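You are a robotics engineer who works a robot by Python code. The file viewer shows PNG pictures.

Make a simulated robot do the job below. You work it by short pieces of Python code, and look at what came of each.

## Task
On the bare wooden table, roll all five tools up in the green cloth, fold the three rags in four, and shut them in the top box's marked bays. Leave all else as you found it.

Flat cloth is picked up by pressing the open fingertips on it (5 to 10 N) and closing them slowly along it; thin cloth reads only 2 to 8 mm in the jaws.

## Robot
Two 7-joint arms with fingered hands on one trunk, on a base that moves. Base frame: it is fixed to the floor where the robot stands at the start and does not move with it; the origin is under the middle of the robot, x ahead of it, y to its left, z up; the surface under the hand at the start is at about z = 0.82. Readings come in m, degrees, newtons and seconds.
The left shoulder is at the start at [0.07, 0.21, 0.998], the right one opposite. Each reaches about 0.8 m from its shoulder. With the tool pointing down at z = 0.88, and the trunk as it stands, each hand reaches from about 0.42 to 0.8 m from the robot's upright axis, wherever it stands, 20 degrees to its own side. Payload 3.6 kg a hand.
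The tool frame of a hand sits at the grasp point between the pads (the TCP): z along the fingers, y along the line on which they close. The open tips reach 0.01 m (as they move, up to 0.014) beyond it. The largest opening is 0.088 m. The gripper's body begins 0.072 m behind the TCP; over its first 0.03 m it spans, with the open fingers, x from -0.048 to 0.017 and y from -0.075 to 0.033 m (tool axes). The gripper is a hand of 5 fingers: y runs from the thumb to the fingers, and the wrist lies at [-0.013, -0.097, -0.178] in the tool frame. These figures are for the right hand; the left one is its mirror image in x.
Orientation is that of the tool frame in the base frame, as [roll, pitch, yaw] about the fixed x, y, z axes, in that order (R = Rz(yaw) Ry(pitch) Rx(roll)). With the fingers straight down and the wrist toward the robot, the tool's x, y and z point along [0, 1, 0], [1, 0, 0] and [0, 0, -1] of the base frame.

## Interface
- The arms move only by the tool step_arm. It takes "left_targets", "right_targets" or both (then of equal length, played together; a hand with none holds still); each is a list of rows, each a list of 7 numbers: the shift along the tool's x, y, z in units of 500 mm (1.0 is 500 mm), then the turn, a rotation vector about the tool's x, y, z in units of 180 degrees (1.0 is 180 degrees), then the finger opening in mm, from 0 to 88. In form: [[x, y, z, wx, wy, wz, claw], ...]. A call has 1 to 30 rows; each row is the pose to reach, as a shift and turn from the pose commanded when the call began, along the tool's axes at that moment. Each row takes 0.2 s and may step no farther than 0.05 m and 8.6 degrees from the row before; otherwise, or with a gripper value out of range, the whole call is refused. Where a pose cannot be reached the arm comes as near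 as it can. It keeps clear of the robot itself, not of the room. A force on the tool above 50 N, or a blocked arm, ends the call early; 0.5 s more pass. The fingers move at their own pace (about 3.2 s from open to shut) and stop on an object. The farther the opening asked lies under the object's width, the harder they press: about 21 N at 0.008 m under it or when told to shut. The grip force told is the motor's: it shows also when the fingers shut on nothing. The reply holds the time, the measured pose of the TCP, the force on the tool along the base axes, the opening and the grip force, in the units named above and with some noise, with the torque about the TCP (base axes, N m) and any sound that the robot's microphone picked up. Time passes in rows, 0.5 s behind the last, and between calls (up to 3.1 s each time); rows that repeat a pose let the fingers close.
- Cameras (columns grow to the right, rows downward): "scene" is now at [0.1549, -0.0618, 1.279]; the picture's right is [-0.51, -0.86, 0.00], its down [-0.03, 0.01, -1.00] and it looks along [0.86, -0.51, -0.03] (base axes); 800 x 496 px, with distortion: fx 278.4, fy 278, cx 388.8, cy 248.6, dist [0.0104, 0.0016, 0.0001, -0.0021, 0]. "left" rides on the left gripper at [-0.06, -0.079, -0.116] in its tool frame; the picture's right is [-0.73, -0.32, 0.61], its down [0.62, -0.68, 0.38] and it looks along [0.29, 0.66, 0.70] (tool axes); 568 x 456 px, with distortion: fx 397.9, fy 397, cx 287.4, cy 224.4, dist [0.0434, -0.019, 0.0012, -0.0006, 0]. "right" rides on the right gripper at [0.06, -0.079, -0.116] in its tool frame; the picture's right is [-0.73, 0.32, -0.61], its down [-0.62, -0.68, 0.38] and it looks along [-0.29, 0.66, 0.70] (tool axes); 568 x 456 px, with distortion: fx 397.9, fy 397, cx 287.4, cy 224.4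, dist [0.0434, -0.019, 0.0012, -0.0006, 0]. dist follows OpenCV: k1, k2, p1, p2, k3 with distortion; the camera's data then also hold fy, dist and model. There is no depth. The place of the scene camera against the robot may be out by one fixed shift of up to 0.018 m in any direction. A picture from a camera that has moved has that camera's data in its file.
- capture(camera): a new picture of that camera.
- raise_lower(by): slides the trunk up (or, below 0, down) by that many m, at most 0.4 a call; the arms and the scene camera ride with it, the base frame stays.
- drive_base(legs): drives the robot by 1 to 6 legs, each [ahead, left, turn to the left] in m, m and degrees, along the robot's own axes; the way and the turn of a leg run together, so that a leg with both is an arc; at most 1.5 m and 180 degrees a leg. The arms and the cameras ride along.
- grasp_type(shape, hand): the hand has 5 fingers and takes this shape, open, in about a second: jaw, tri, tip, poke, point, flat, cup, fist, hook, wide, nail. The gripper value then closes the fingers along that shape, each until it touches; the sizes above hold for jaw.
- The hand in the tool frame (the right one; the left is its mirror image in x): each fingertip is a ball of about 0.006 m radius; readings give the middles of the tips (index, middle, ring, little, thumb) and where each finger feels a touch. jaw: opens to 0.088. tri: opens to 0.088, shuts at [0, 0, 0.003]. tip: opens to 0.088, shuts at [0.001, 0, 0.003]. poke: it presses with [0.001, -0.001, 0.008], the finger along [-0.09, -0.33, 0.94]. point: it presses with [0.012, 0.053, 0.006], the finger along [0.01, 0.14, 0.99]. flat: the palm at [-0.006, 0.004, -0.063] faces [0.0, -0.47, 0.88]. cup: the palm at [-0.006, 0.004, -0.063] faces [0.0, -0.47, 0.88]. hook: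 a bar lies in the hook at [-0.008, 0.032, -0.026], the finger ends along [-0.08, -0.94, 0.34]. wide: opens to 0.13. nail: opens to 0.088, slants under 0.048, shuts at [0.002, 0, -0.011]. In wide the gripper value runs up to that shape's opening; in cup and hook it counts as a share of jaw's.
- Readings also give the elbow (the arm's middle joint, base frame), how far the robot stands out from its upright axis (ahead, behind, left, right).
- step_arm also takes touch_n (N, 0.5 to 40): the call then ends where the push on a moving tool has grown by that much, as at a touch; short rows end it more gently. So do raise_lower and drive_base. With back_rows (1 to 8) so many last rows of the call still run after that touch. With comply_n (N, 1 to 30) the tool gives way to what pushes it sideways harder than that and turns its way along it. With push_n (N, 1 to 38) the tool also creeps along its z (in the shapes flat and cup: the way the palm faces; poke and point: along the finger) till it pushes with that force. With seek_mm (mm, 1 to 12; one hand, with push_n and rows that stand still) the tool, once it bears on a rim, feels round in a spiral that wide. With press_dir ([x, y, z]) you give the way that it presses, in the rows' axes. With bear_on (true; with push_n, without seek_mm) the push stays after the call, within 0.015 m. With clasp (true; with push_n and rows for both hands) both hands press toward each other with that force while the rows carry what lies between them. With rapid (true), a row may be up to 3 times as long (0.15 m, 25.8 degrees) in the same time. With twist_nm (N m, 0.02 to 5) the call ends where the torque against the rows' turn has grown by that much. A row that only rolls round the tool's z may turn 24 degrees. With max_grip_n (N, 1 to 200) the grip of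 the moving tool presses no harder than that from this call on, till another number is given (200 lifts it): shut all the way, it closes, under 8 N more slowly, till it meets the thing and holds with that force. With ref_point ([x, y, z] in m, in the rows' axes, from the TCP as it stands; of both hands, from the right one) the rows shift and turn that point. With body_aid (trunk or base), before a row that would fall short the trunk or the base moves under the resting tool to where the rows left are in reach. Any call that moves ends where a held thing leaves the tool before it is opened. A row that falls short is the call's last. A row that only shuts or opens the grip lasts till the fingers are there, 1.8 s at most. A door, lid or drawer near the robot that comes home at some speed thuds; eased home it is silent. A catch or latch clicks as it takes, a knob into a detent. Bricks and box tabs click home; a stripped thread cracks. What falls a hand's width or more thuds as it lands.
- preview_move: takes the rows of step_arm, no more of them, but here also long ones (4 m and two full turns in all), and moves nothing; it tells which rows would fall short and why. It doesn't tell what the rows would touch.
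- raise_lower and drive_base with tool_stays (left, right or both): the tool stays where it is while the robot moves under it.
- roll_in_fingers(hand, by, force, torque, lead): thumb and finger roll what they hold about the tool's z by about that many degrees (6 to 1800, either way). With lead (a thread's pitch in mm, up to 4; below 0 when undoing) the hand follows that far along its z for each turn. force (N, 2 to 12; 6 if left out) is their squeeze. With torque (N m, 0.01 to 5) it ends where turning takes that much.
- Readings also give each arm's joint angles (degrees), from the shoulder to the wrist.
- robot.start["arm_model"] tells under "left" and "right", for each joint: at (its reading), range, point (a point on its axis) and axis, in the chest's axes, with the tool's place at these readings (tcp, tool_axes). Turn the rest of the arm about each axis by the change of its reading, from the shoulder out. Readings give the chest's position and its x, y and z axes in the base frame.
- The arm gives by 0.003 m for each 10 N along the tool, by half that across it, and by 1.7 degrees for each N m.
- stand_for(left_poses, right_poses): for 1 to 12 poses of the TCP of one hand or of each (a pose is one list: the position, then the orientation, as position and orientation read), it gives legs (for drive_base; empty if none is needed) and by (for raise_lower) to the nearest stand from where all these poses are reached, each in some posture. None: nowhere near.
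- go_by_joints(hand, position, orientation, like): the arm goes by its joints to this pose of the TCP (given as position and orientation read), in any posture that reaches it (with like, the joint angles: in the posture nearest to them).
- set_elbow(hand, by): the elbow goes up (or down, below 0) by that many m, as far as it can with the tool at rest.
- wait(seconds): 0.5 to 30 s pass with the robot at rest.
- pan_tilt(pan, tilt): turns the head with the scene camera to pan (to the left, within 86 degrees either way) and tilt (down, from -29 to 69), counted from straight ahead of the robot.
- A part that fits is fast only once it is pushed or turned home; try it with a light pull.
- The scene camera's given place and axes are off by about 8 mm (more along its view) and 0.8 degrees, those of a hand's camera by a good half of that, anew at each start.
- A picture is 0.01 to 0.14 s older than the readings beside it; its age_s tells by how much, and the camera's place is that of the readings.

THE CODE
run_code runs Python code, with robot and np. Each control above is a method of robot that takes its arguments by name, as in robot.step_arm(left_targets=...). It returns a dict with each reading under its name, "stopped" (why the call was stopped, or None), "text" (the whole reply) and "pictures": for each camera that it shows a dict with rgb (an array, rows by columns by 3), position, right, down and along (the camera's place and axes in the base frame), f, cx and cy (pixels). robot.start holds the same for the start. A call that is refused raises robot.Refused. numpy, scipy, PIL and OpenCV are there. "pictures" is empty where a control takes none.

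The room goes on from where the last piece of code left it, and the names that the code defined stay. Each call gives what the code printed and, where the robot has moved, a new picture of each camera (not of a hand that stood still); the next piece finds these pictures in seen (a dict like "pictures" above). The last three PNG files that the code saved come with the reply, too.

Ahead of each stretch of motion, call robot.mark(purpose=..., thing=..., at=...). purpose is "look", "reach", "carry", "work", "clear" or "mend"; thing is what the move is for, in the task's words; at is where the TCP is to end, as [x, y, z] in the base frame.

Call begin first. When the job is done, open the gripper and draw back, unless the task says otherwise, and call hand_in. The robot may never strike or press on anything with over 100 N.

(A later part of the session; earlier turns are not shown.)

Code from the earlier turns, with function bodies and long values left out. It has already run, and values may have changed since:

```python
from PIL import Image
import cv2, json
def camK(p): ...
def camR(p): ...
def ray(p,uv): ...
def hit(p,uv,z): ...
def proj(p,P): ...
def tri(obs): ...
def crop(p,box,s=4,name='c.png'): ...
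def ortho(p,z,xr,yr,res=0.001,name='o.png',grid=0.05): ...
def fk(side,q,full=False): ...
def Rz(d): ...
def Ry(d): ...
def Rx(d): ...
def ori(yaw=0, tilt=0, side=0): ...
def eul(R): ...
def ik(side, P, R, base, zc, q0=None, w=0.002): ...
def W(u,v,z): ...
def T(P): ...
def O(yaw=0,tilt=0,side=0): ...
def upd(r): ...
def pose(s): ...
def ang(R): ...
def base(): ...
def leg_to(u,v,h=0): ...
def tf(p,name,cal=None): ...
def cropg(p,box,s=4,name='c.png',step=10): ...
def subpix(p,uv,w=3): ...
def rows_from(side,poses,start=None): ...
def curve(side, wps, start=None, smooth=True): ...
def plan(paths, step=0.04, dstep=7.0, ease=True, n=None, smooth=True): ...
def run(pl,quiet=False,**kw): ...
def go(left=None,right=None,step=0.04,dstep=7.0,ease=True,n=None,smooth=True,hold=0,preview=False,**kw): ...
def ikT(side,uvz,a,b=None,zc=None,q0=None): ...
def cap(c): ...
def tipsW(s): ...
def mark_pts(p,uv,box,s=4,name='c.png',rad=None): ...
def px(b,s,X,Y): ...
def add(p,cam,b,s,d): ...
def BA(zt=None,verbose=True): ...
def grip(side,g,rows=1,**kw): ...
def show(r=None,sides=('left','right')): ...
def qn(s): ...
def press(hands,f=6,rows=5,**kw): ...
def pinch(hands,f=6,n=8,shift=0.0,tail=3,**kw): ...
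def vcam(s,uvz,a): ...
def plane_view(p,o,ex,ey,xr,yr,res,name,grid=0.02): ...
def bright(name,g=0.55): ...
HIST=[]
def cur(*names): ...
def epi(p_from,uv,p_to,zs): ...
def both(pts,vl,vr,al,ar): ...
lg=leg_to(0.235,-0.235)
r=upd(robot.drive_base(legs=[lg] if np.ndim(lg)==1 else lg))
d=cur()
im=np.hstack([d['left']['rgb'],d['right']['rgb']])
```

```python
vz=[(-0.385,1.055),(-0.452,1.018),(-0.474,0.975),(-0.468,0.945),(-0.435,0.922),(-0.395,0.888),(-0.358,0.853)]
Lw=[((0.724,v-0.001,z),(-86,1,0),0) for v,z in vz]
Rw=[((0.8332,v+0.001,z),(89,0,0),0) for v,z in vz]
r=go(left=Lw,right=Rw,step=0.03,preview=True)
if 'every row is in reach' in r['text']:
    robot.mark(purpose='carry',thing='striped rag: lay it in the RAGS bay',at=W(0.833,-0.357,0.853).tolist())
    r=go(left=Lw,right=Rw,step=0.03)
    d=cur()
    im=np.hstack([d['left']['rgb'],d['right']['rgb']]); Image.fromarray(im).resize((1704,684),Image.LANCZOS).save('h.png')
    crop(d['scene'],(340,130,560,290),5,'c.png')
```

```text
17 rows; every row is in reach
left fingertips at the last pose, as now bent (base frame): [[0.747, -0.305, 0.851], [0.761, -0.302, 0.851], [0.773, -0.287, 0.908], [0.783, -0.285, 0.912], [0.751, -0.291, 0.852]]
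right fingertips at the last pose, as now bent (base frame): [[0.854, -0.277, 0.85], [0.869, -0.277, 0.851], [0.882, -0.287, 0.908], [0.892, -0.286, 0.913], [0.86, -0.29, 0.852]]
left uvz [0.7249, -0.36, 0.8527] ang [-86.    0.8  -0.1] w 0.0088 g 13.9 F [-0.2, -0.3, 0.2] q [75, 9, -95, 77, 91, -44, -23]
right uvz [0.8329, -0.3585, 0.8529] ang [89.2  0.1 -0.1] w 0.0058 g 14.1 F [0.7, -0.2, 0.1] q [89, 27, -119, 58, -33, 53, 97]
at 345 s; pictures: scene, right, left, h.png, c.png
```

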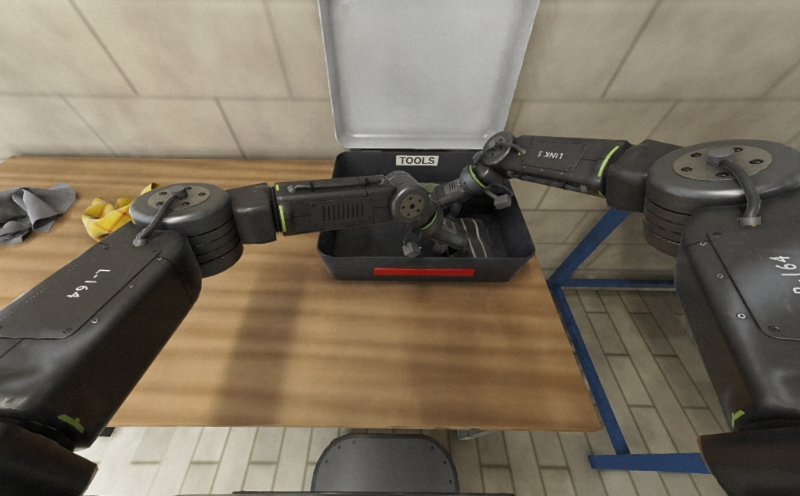

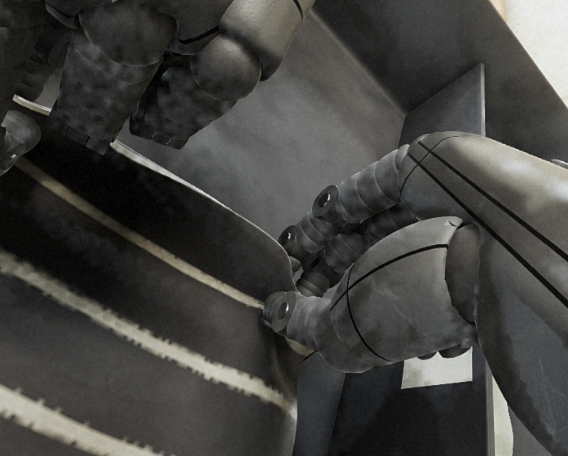

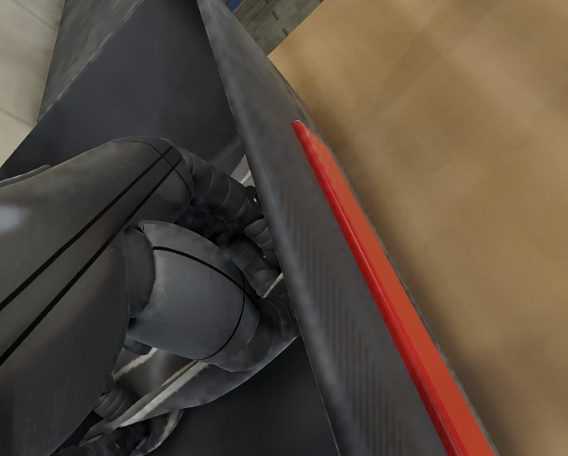

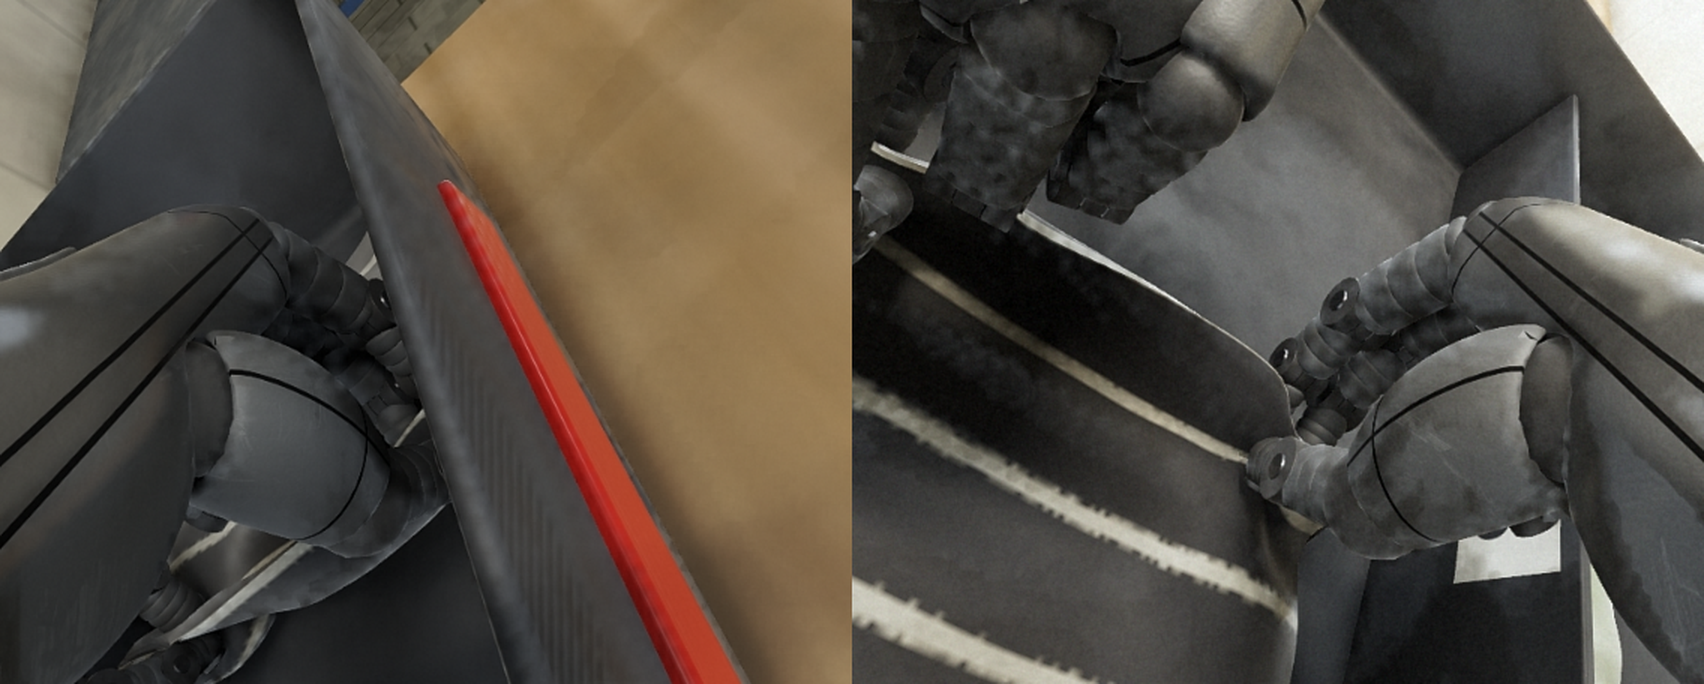

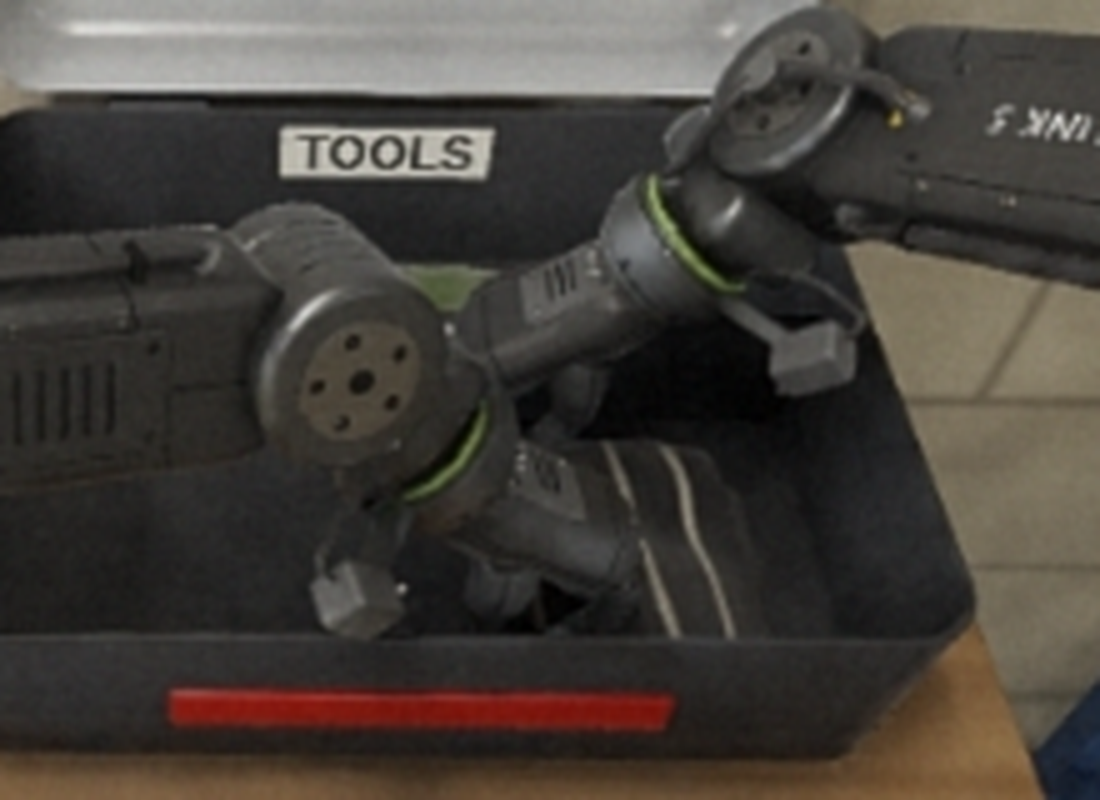

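```python
robot.mark(purpose='clear',thing='striped rag',at=W(0.82,-0.32,1.0).tolist())
r=go(left=[((0.725,-0.348,0.853),None,40)],right=[((0.833,-0.346,0.853),None,40)],n=7,ease=False)
r=go(left=[((0.727,-0.338,0.90),(-84,1,0),40),((0.725,-0.30,0.97),(-72,2,0),40),((0.71,-0.21,1.01),(-55,5,0),40)],
     right=[((0.832,-0.338,0.90),(88,0,0),40),((0.825,-0.345,0.97),(80,2,0),40),((0.79,-0.40,1.01),(62,5,0),40)],step=0.04)
d=cur()
im=np.hstack([d['left']['rgb'],d['right']['rgb']]); Image.fromarray(im).resize((1704,684),Image.LANCZOS).save('h.png')
crop(d['scene'],(340,130,560,290),5,'c.png')
ortho(d['left'],0.84,(0.66,0.92),(-0.53,-0.25),0.0004,'o1.png',grid=0.02)
```

```text
left uvz [0.7248, -0.3478, 0.8536] ang [-85.9   0.8  -0.1] w 0.0389 g 0.0 F [0.3, 0.2, 0.2] q [75, 11, -94, 79, 91, -45, -23]
right uvz [0.833, -0.3458, 0.8531] ang [89.2  0.1 -0.1] w 0.0384 g 0.1 F [0.5, -0.2, 0.1] q [89, 26, -119, 58, -33, 52, 98]
left uvz [0.71, -0.2097, 1.0099] ang [-54.9   5.2   0.3] w 0.0399 g 0.2 F [0.5, -0.1, 0.3] q [93, 42, -91, 118, 74, -51, 27]
right uvz [0.7903, -0.3993, 1.0096] ang [61.8  5.2  0.2] w 0.0384 g 0.0 F [0.5, 1.2, -0.7] q [119, 49, -129, 96, -45, 36, 139]
at 349 s; pictures: scene, right, left, h.png, c.png, o1.png
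```

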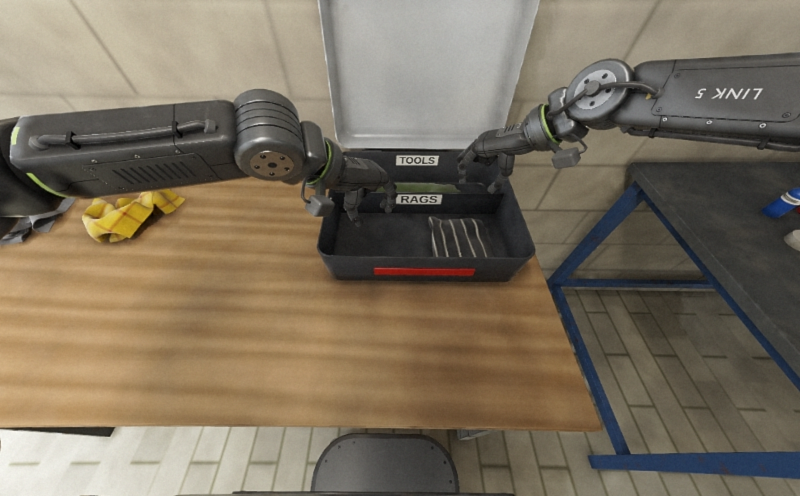

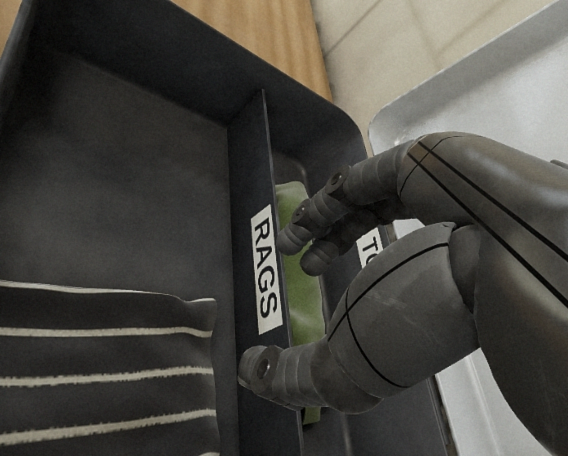

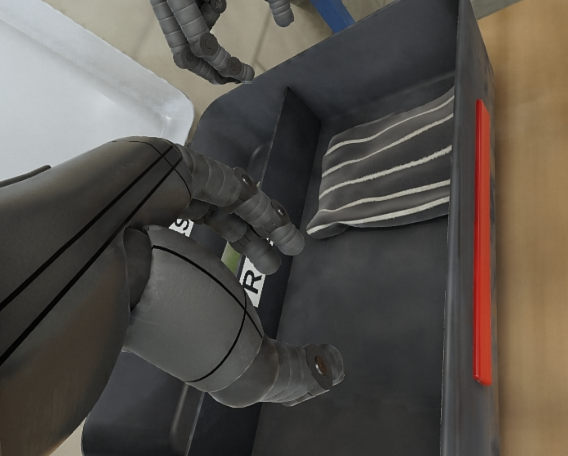

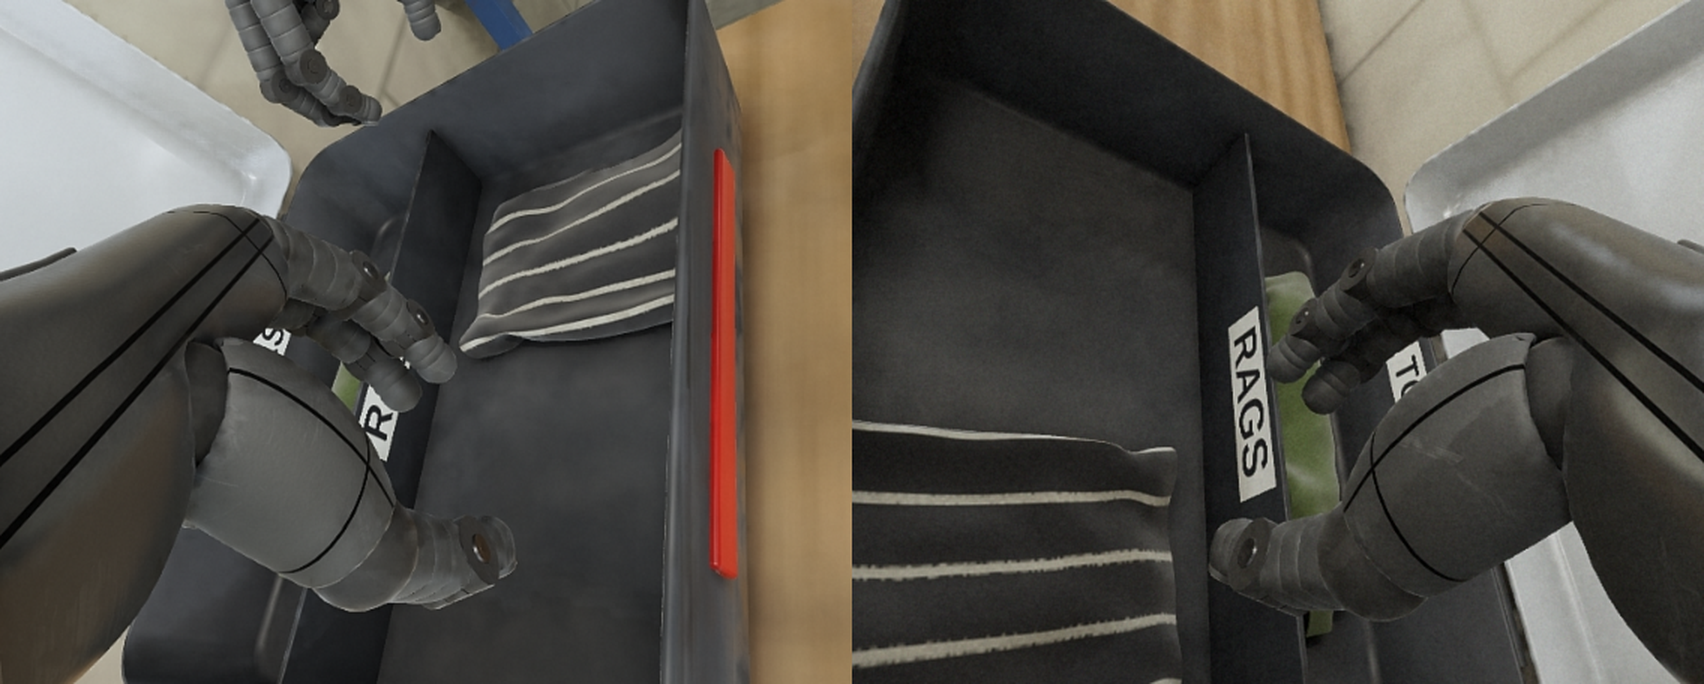

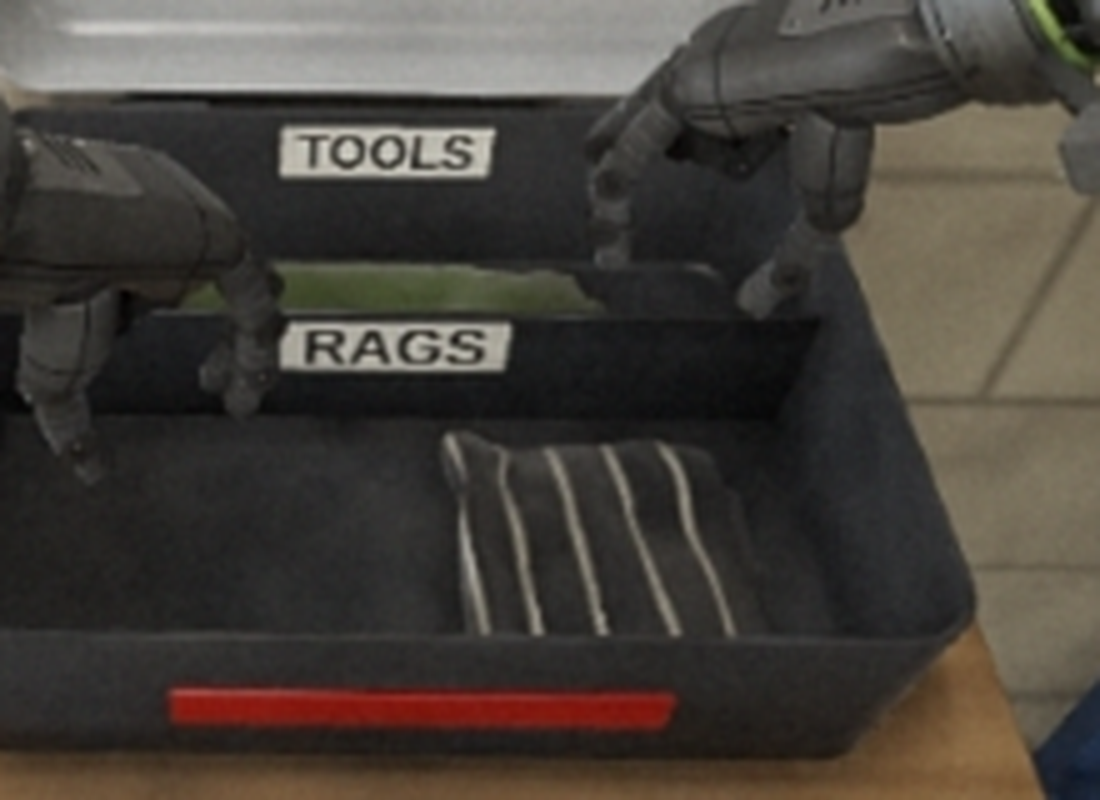

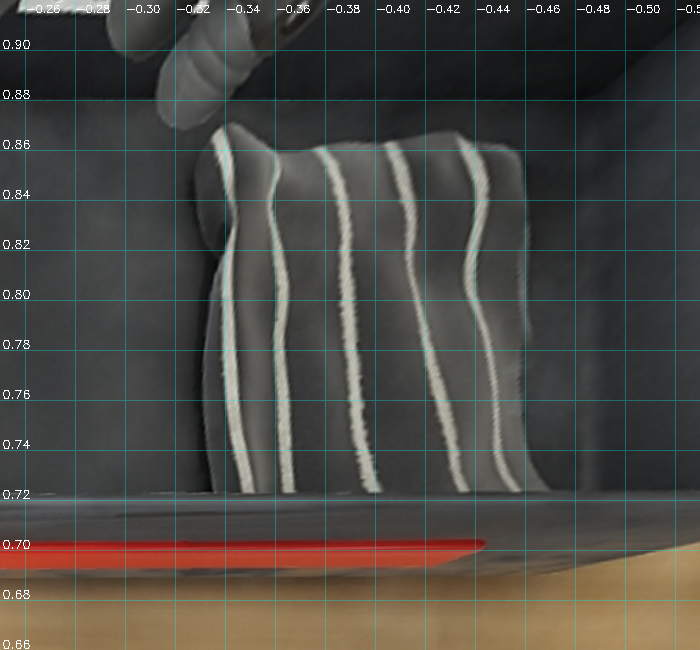

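```python
print(len(HIST))
def zoomat(p,P,half=70,s=5):
    c=proj(p,np.array(P))[0]; x,y=int(c[0]),int(c[1])
    im=Image.fromarray(p['rgb']).crop((x-half,y-half,x+half,y+half)).resize((2*half*s,2*half*s),Image.LANCZOS)
    return np.array(im),(x-half,y-half,s)
Yc=(0.87,0.42,0.84)
cands=[]
for i,h in enumerate(HIST):
    for k,p in h.items():
        c=(np.array(Yc)-np.array(p['position']))@camR(p)
        if c[2]<0.05: continue
        uv=proj(p,np.array(Yc))[0]; H,Wd=p['rgb'].shape[:2]
        if 30<uv[0]<Wd-30 and 30<uv[1]<H-30:
            im=p['rgb'].astype(int); m=(im[...,0]>130)&(im[...,1]>110)&(im[...,2]<0.4*im[...,1])
            cands.append((int(m.sum()),i,k,np.round(p['position'],2).tolist()))
cands.sort(reverse=True)
for c in cands[:25]: print(c)
```

```text
17
(6352, 11, 'right', [0.75, 0.1, 0.94])
(6097, 10, 'right', [0.75, 0.1, 0.95])
(4488, 9, 'right', [0.73, -0.01, 1.03])
(4444, 0, 'left', [0.56, 0.28, 1.08])
(3906, 8, 'right', [0.73, -0.01, 1.03])
(3661, 12, 'right', [0.75, 0.1, 1.01])
(3158, 13, 'right', [0.76, 0.07, 1.18])
(2987, 2, 'right', [0.6, 0.02, 0.99])
(1828, 14, 'right', [0.76, -0.32, 1.18])
(1723, 4, 'right', [0.6, 0.02, 0.99])
(1559, 16, 'scene', [0.38, -0.24, 1.34])
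(1425, 14, 'scene', [0.38, -0.24, 1.34])
(1118, 13, 'scene', [0.38, 0.16, 1.34])
(1071, 6, 'right', [0.59, -0.03, 1.06])
(966, 1, 'right', [0.6, 0.02, 0.99])
(720, 3, 'right', [0.6, 0.02, 0.99])
(710, 7, 'right', [0.76, 0.02, 0.97])
(684, 8, 'scene', [0.38, 0.16, 1.34])
(676, 9, 'scene', [0.38, 0.16, 1.34])
(670, 5, 'scene', [0.37, 0.16, 1.34])
(636, 2, 'scene', [0.37, 0.16, 1.34])
(614, 5, 'right', [0.61, -0.03, 1.22])
(599, 15, 'scene', [0.38, -0.24, 1.34])
(593, 4, 'scene', [0.37, 0.16, 1.34])
(410, 7, 'scene', [0.38, 0.16, 1.34])
at 349 s; pictures: none, as the robot has not moved
```

```python
tiles=[]
for i,k,half,s in [(13,'scene',50,7),(14,'scene',50,7),(9,'right',87,4),(13,'right',70,5),(14,'right',50,7),(0,'left',116,3)]:
    im,o=zoomat(HIST[i][k],(0.88,0.42,0.84),half,s); im=np.array(Image.fromarray(im).resize((696,696)))
    cv2.putText(im,'%d %s'%(i,k),(5,20),0,0.7,(255,255,255),2); tiles.append(im); print(i,k,o)
Image.fromarray(np.vstack([np.hstack(tiles[:3]),np.hstack(tiles[3:])])).save('t.png')
```

```text
13 scene (237, 160, 7)
14 scene (77, 160, 7)
9 right (230, -32, 4)
13 right (204, 138, 5)
14 right (293, 26, 7)
0 left (36, 261, 3)
at 349 s; pictures: none, as the robot has not moved
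```

View /tmp/t.png

```text
The path /tmp/t.png does not exist. Please provide a valid path.
```

```python
import os; print(os.getcwd())
Image.fromarray(np.vstack([np.hstack(tiles[:3]),np.hstack(tiles[3:])])).resize((1800,1200),Image.LANCZOS).save('t2.png')
```

```text
/workdir/runs/start0
at 349 s; pictures: t2.png
```

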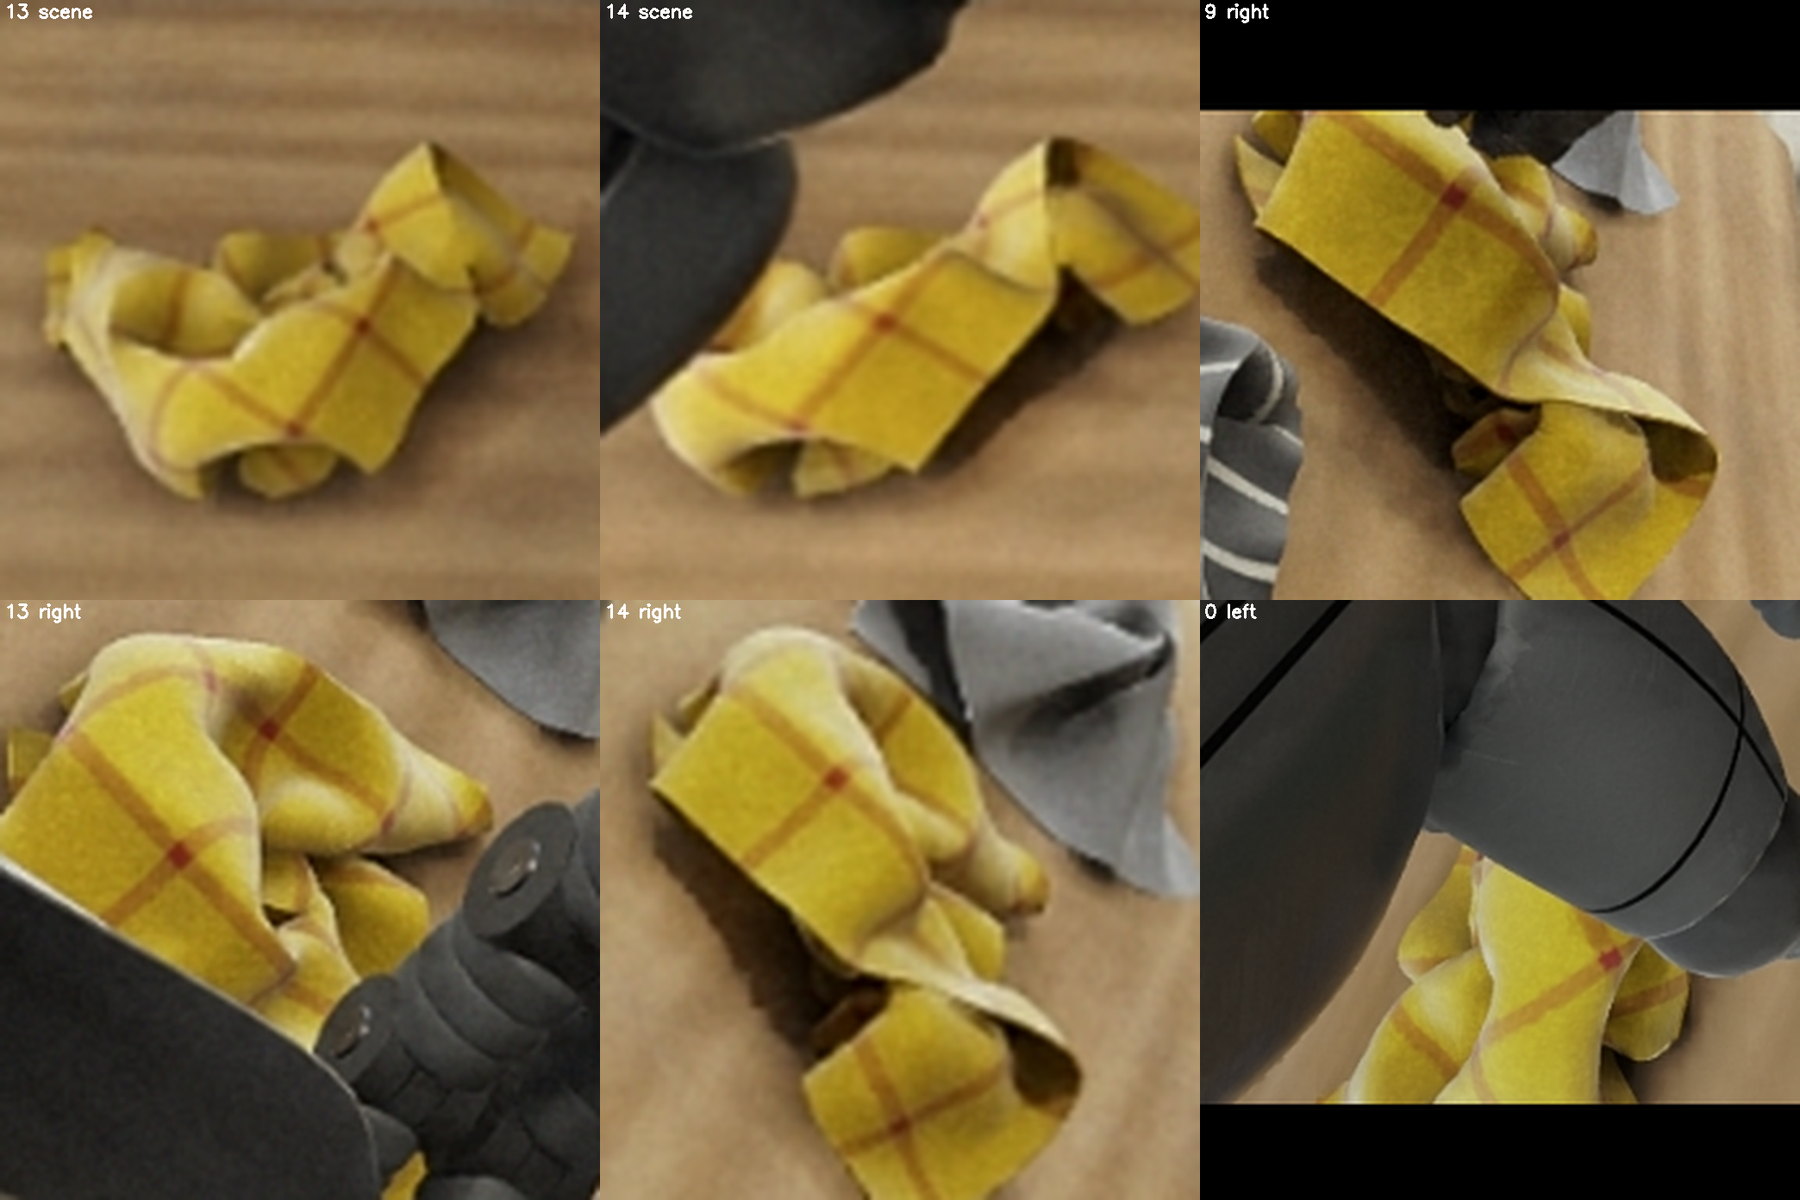

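```python
S13,S14,R9,R13,R14=HIST[13]['scene'],HIST[14]['scene'],HIST[9]['right'],HIST[13]['right'],HIST[14]['right']
f13=lambda x,y:(237+x/6-.5,160+y/6-.5); f14=lambda x,y:(77+(x-600)/6-.5,160+y/6-.5); f9=lambda x,y:(230+(x-1200)*0.29-.5,-32+y*0.29-.5)
g13=lambda x,y:(204+x*140/600-.5,138+(y-600)*140/600-.5); g14=lambda x,y:(293+(x-600)/6-.5,26+(y-600)/6-.5)
print('A',tri([(S13,f13(372,472)),(S14,f14(915,470)),(R9,f9(1257,228)),(R14,g14(652,785))]))
print('A cross',tri([(S13,f13(363,325)),(S14,f14(885,323)),(R9,f9(1455,196)),(R13,g13(180,857)),(R14,g14(836,778))]))
print('A edge stripe',tri([(S13,f13(425,386)),(S14,f14(985,383)),(R9,f9(1375,308)),(R14,g14(745,870))]))
print('A edge2 stripe',tri([(S13,f13(293,432)),(S14,f14(800,428)),(R13,g13(68,735)),(R14,g14(730,692))]))
print('B',tri([(S13,f13(572,233)),(R9,(344,156)),(R14,(345,133))]))
print('B cross',tri([(S14,f14(1160,250)),(R9,f9(1562,541)),(R14,g14(900,1127))]))
print('B bend',tri([(S13,f13(515,325)),(S14,f14(1140,325)),(R9,f9(1462,508)),(R14,g14(803,1080))]))
print('loop top',tri([(S13,f13(430,145)),(S14,f14(1050,140)),(R9,f9(1700,435)),(R14,g14(1070,1050))]))
print('lump',tri([(S13,f13(270,498)),(S14,f14(797,495)),(R9,f9(1237,140)),(R14,g14(655,720))]))
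for i in (9,10,11): 
    Image.fromarray(HIST[i]['right']['rgb']).crop((200,0,568,260)).resize((1104,780),Image.LANCZOS).save('r%d.png'%i)
```

```text
A (array([0.798, 0.377, 0.829]), [[0.4, 0.5], [0.2, 0.9], [1.1, -0.7], [1.2, 0.2]])
A cross (array([0.834, 0.375, 0.873]), [[1.1, 0.9], [0.7, 1.0], [0.5, 0.4], [2.1, -2.4], [1.2, -0.0]])
A edge stripe (array([0.833, 0.36 , 0.841]), [[0.2, 0.5], [0.5, 0.8], [0.6, -0.6], [1.4, -0.0]])
A edge2 stripe (array([0.796, 0.399, 0.855]), [[1.1, 0.4], [0.4, 1.0], [2.4, -1.5], [0.6, 0.1]])
B (array([0.945, 0.319, 0.819]), [[0.4, 1.1], [0.2, -0.6], [1.5, 0.1]])
B cross (array([0.916, 0.335, 0.834]), [[0.9, 1.2], [0.9, -0.7], [1.2, -0.3]])
B bend (array([0.886, 0.337, 0.821]), [[-0.1, 0.7], [1.1, 0.5], [0.8, -0.7], [1.3, -0.5]])
loop top (array([0.94 , 0.37 , 0.874]), [[0.4, 1.1], [0.0, 1.4], [3.1, -0.2], [1.6, -0.1]])
lump (array([0.786, 0.416, 0.826]), [[0.3, 0.6], [0.8, 1.2], [1.7, 0.4], [1.5, -0.8]])
at 349 s; pictures: r9.png, r10.png, r11.png
```

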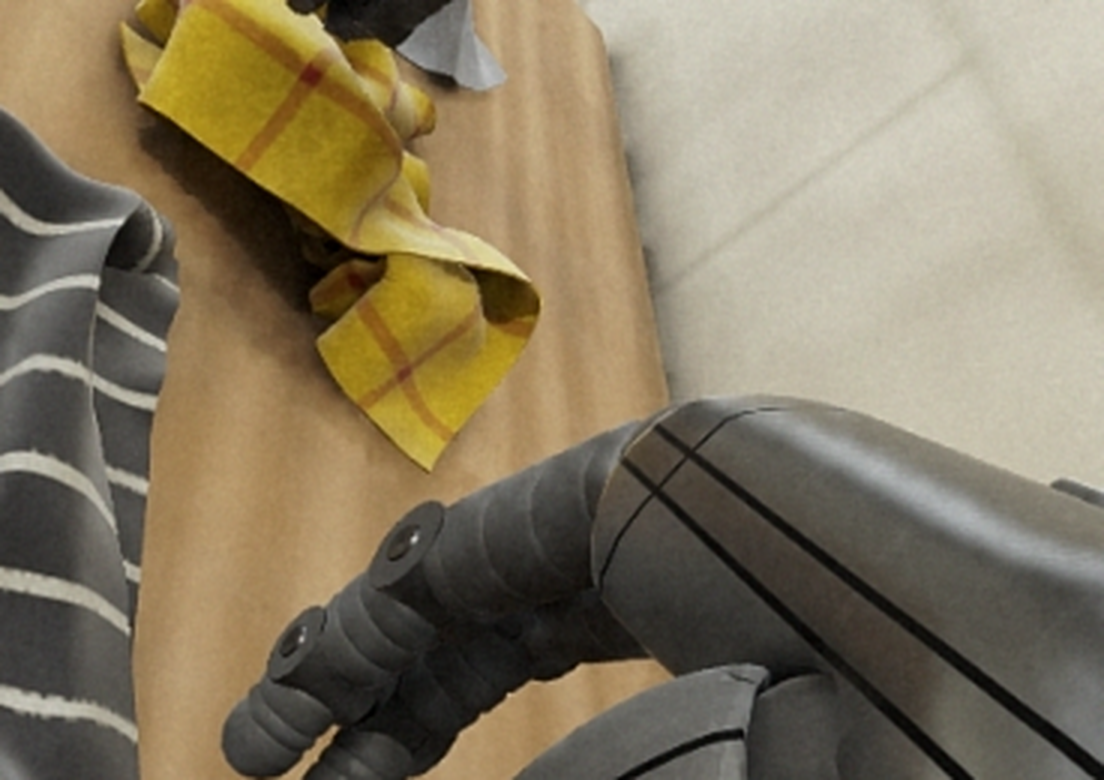

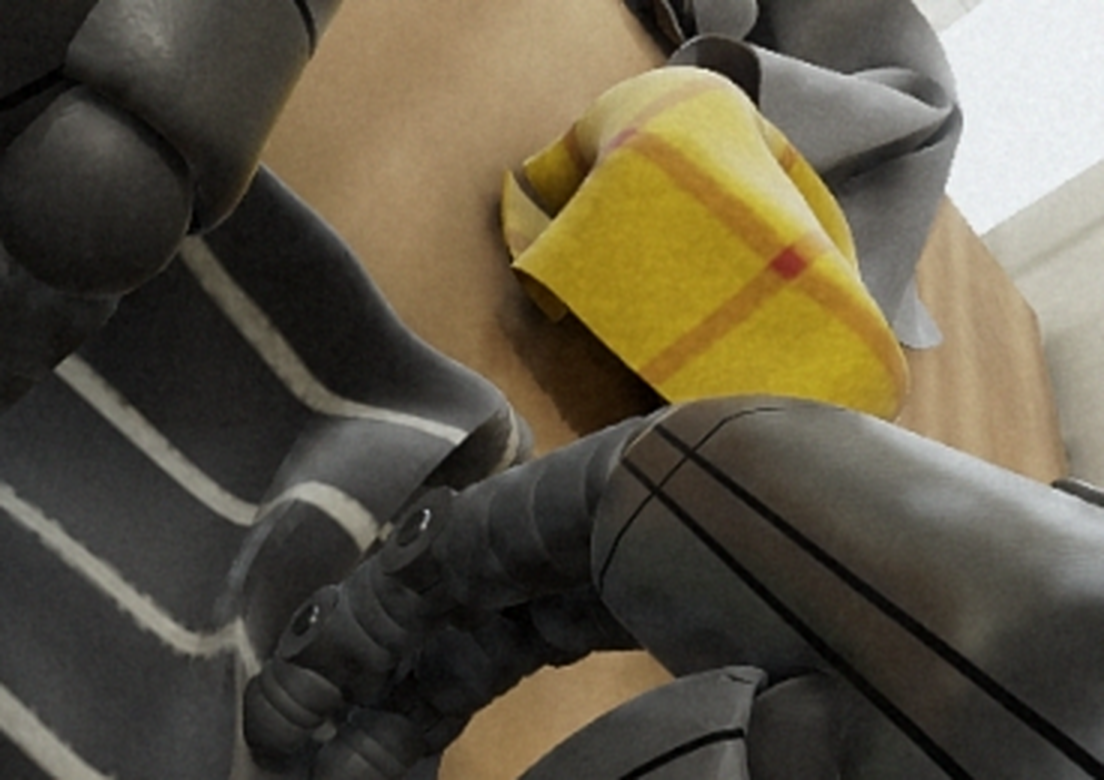

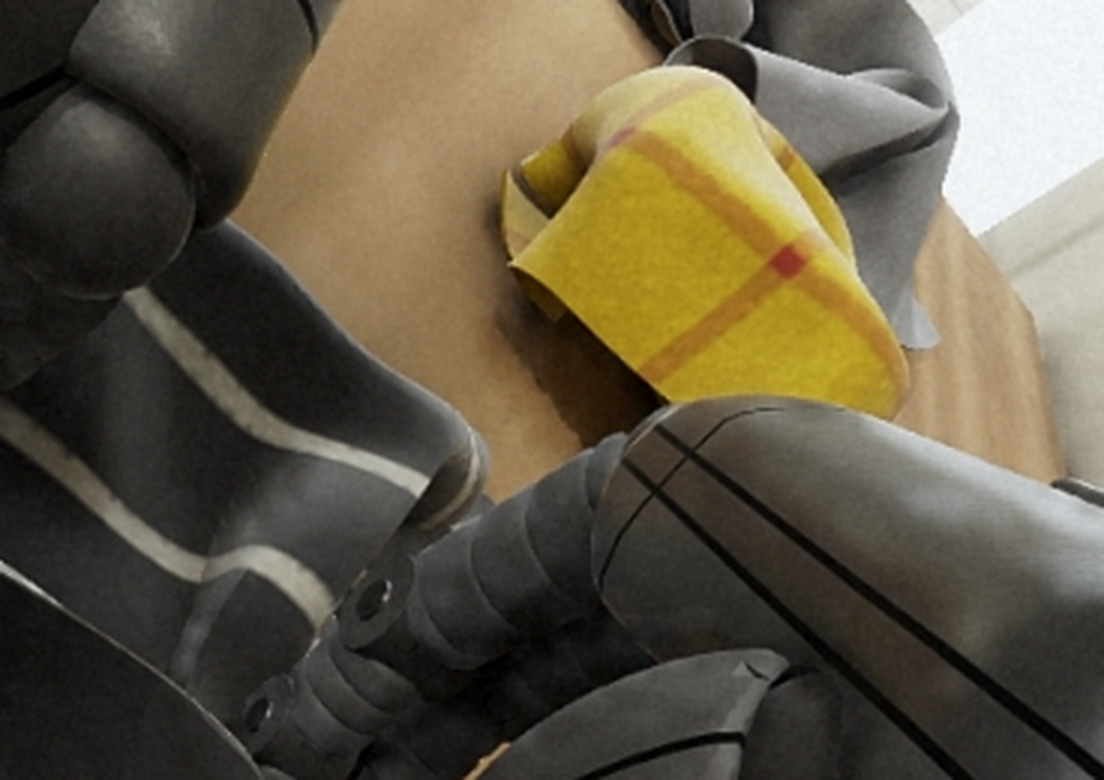

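```python
lg=leg_to(0.246,0.315); print(lg)
robot.mark(purpose='reach',thing='yellow rag',at=W(0.80,0.145,1.01).tolist())
r=upd(robot.drive_base(legs=[lg])); show(r); print(base())
d=cur()
im=np.hstack([d['left']['rgb'],d['right']['rgb']]); Image.fromarray(im).resize((1704,684),Image.LANCZOS).save('h.png')
for y in (-20,20,45,60): print(y,ikT('right',(0.93,0.338,0.83),(y,0,0),q0=qn('right')))
```

```text
[0.007077311752419929, 0.5426608688467872, -0.20000000000000018]
left uvz [0.717, 0.3216, 1.0101] ang [-55.4   5.3   0.2] w 0.0399 g 0.0 F [-0.1, 0.2, 0.2] q [93, 42, -91, 118, 74, -51, 27]
right uvz [0.7955, 0.1316, 1.0105] ang [61.5  5.   0. ] w 0.0384 g 0.1 F [0.5, 0.8, -0.7] q [120, 49, -129, 96, -45, 36, 139]
[ 0.242  0.302 -0.3  ]
-20 (array([ 71., -21., -76.,  11.,  31., -57.,  67.]), np.float64(0.0039), np.float64(0.9), array([0.574, 0.227, 1.085]))
20 (array([  75.,  -18., -146.,    3.,  -31.,   38.,  171.]), np.float64(0.008), np.float64(5.1), array([0.58 , 0.199, 1.067]))
45 (array([  77.,  -12., -124.,   12.,  -39.,   39.,  144.]), np.float64(0.0017), np.float64(0.4), array([0.594, 0.177, 1.086]))
60 (array([  77.,  -10., -119.,   11.,  -34.,   44.,  124.]), np.float64(0.0115), np.float64(2.8), array([0.596, 0.17 , 1.085]))
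at 352 s; pictures: scene, right, left, h.png
```

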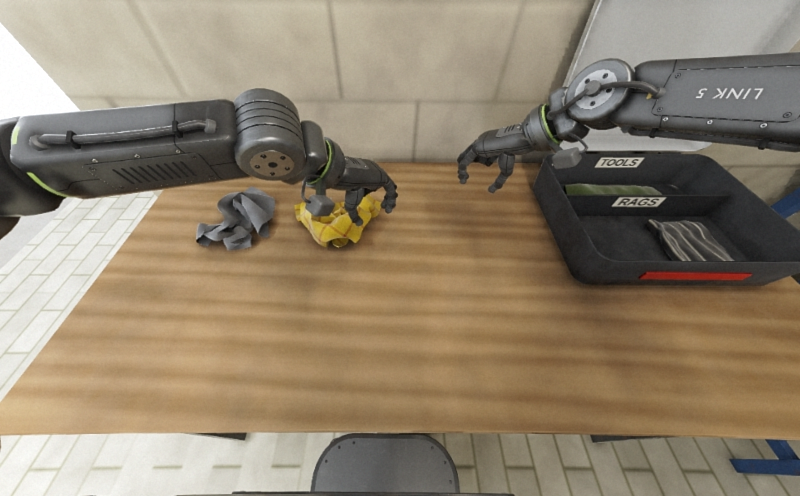

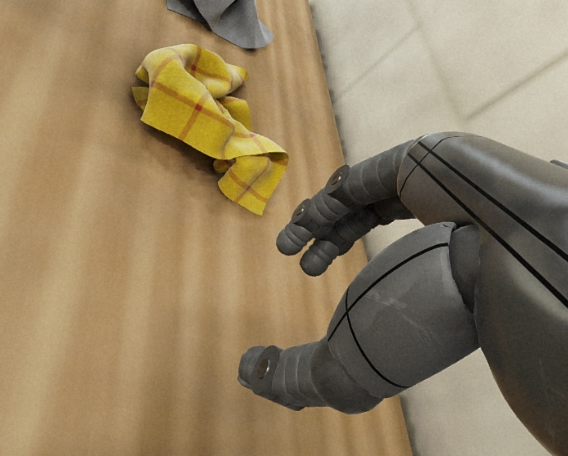

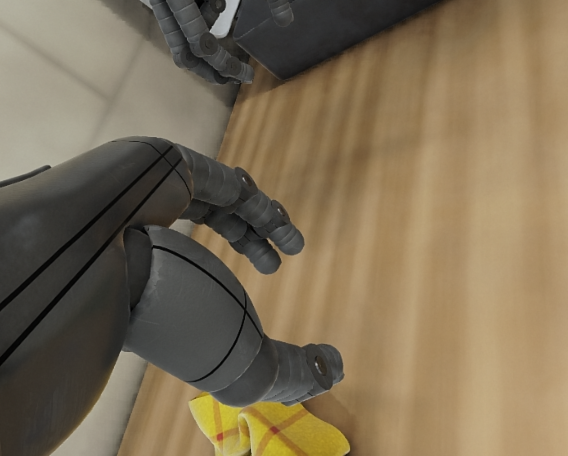

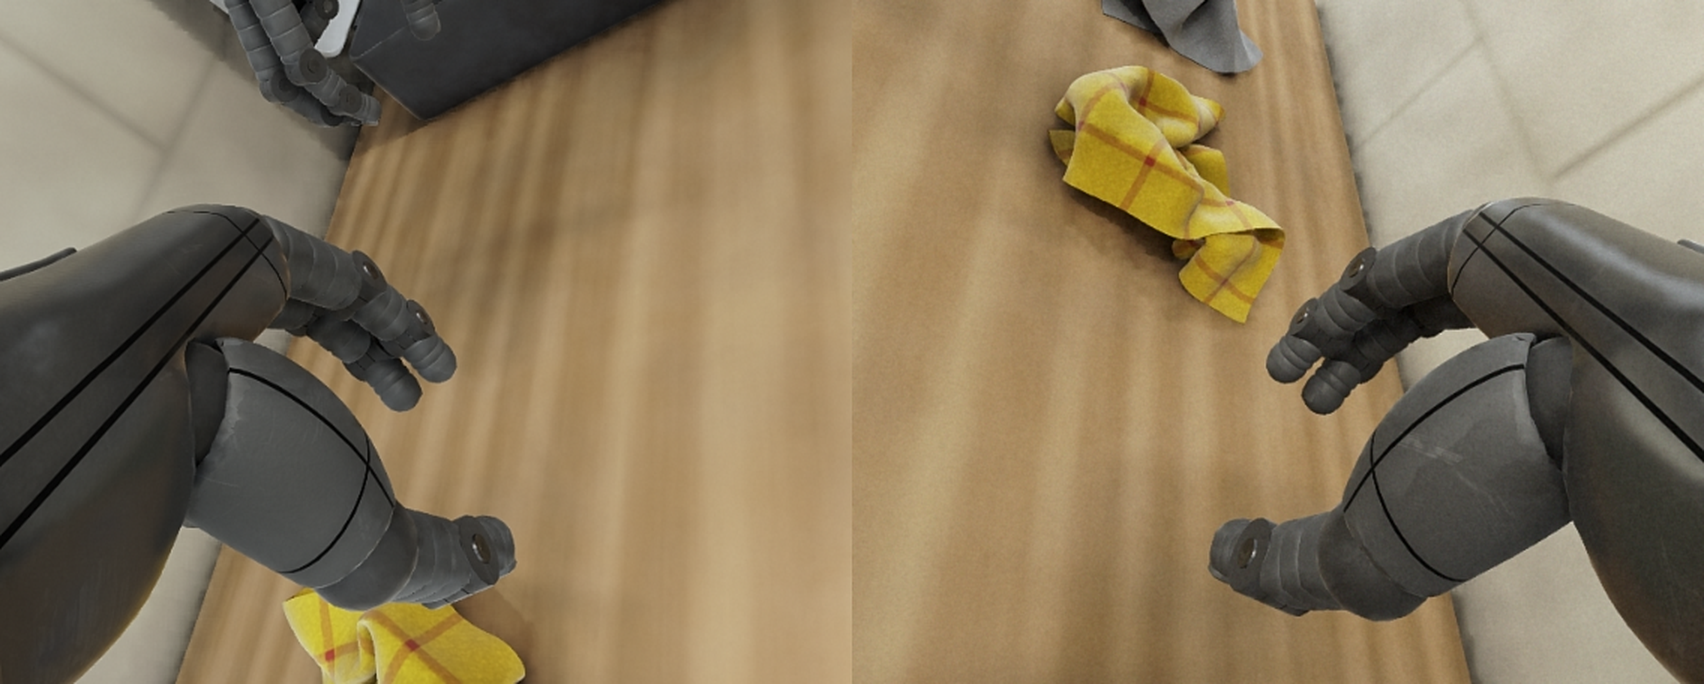

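```python
crop(d['right'],(190,120,310,230),9,'c.png')
ortho(d['right'],0.822,(0.76,1.0),(0.28,0.52),0.0003,'o1.png',grid=0.02)
crop(d['left'],(170,370,370,456),6,'c2.png')
RN=d['right']
print(tri([(RN,(261.5,214.5)),(R9,(343,156)),(S13,f13(572,233))]))
print(tri([(RN,(249,188)),(R9,f9(1562,541)),(S14,f14(1160,250))]))
```

```text
(array([0.945, 0.319, 0.818]), [[1.8, -1.3], [0.9, 0.1], [0.4, 1.2]])
(array([0.916, 0.334, 0.835]), [[0.8, -0.8], [1.4, -0.9], [0.9, 1.0]])
at 352 s; pictures: c.png, o1.png, c2.png
```

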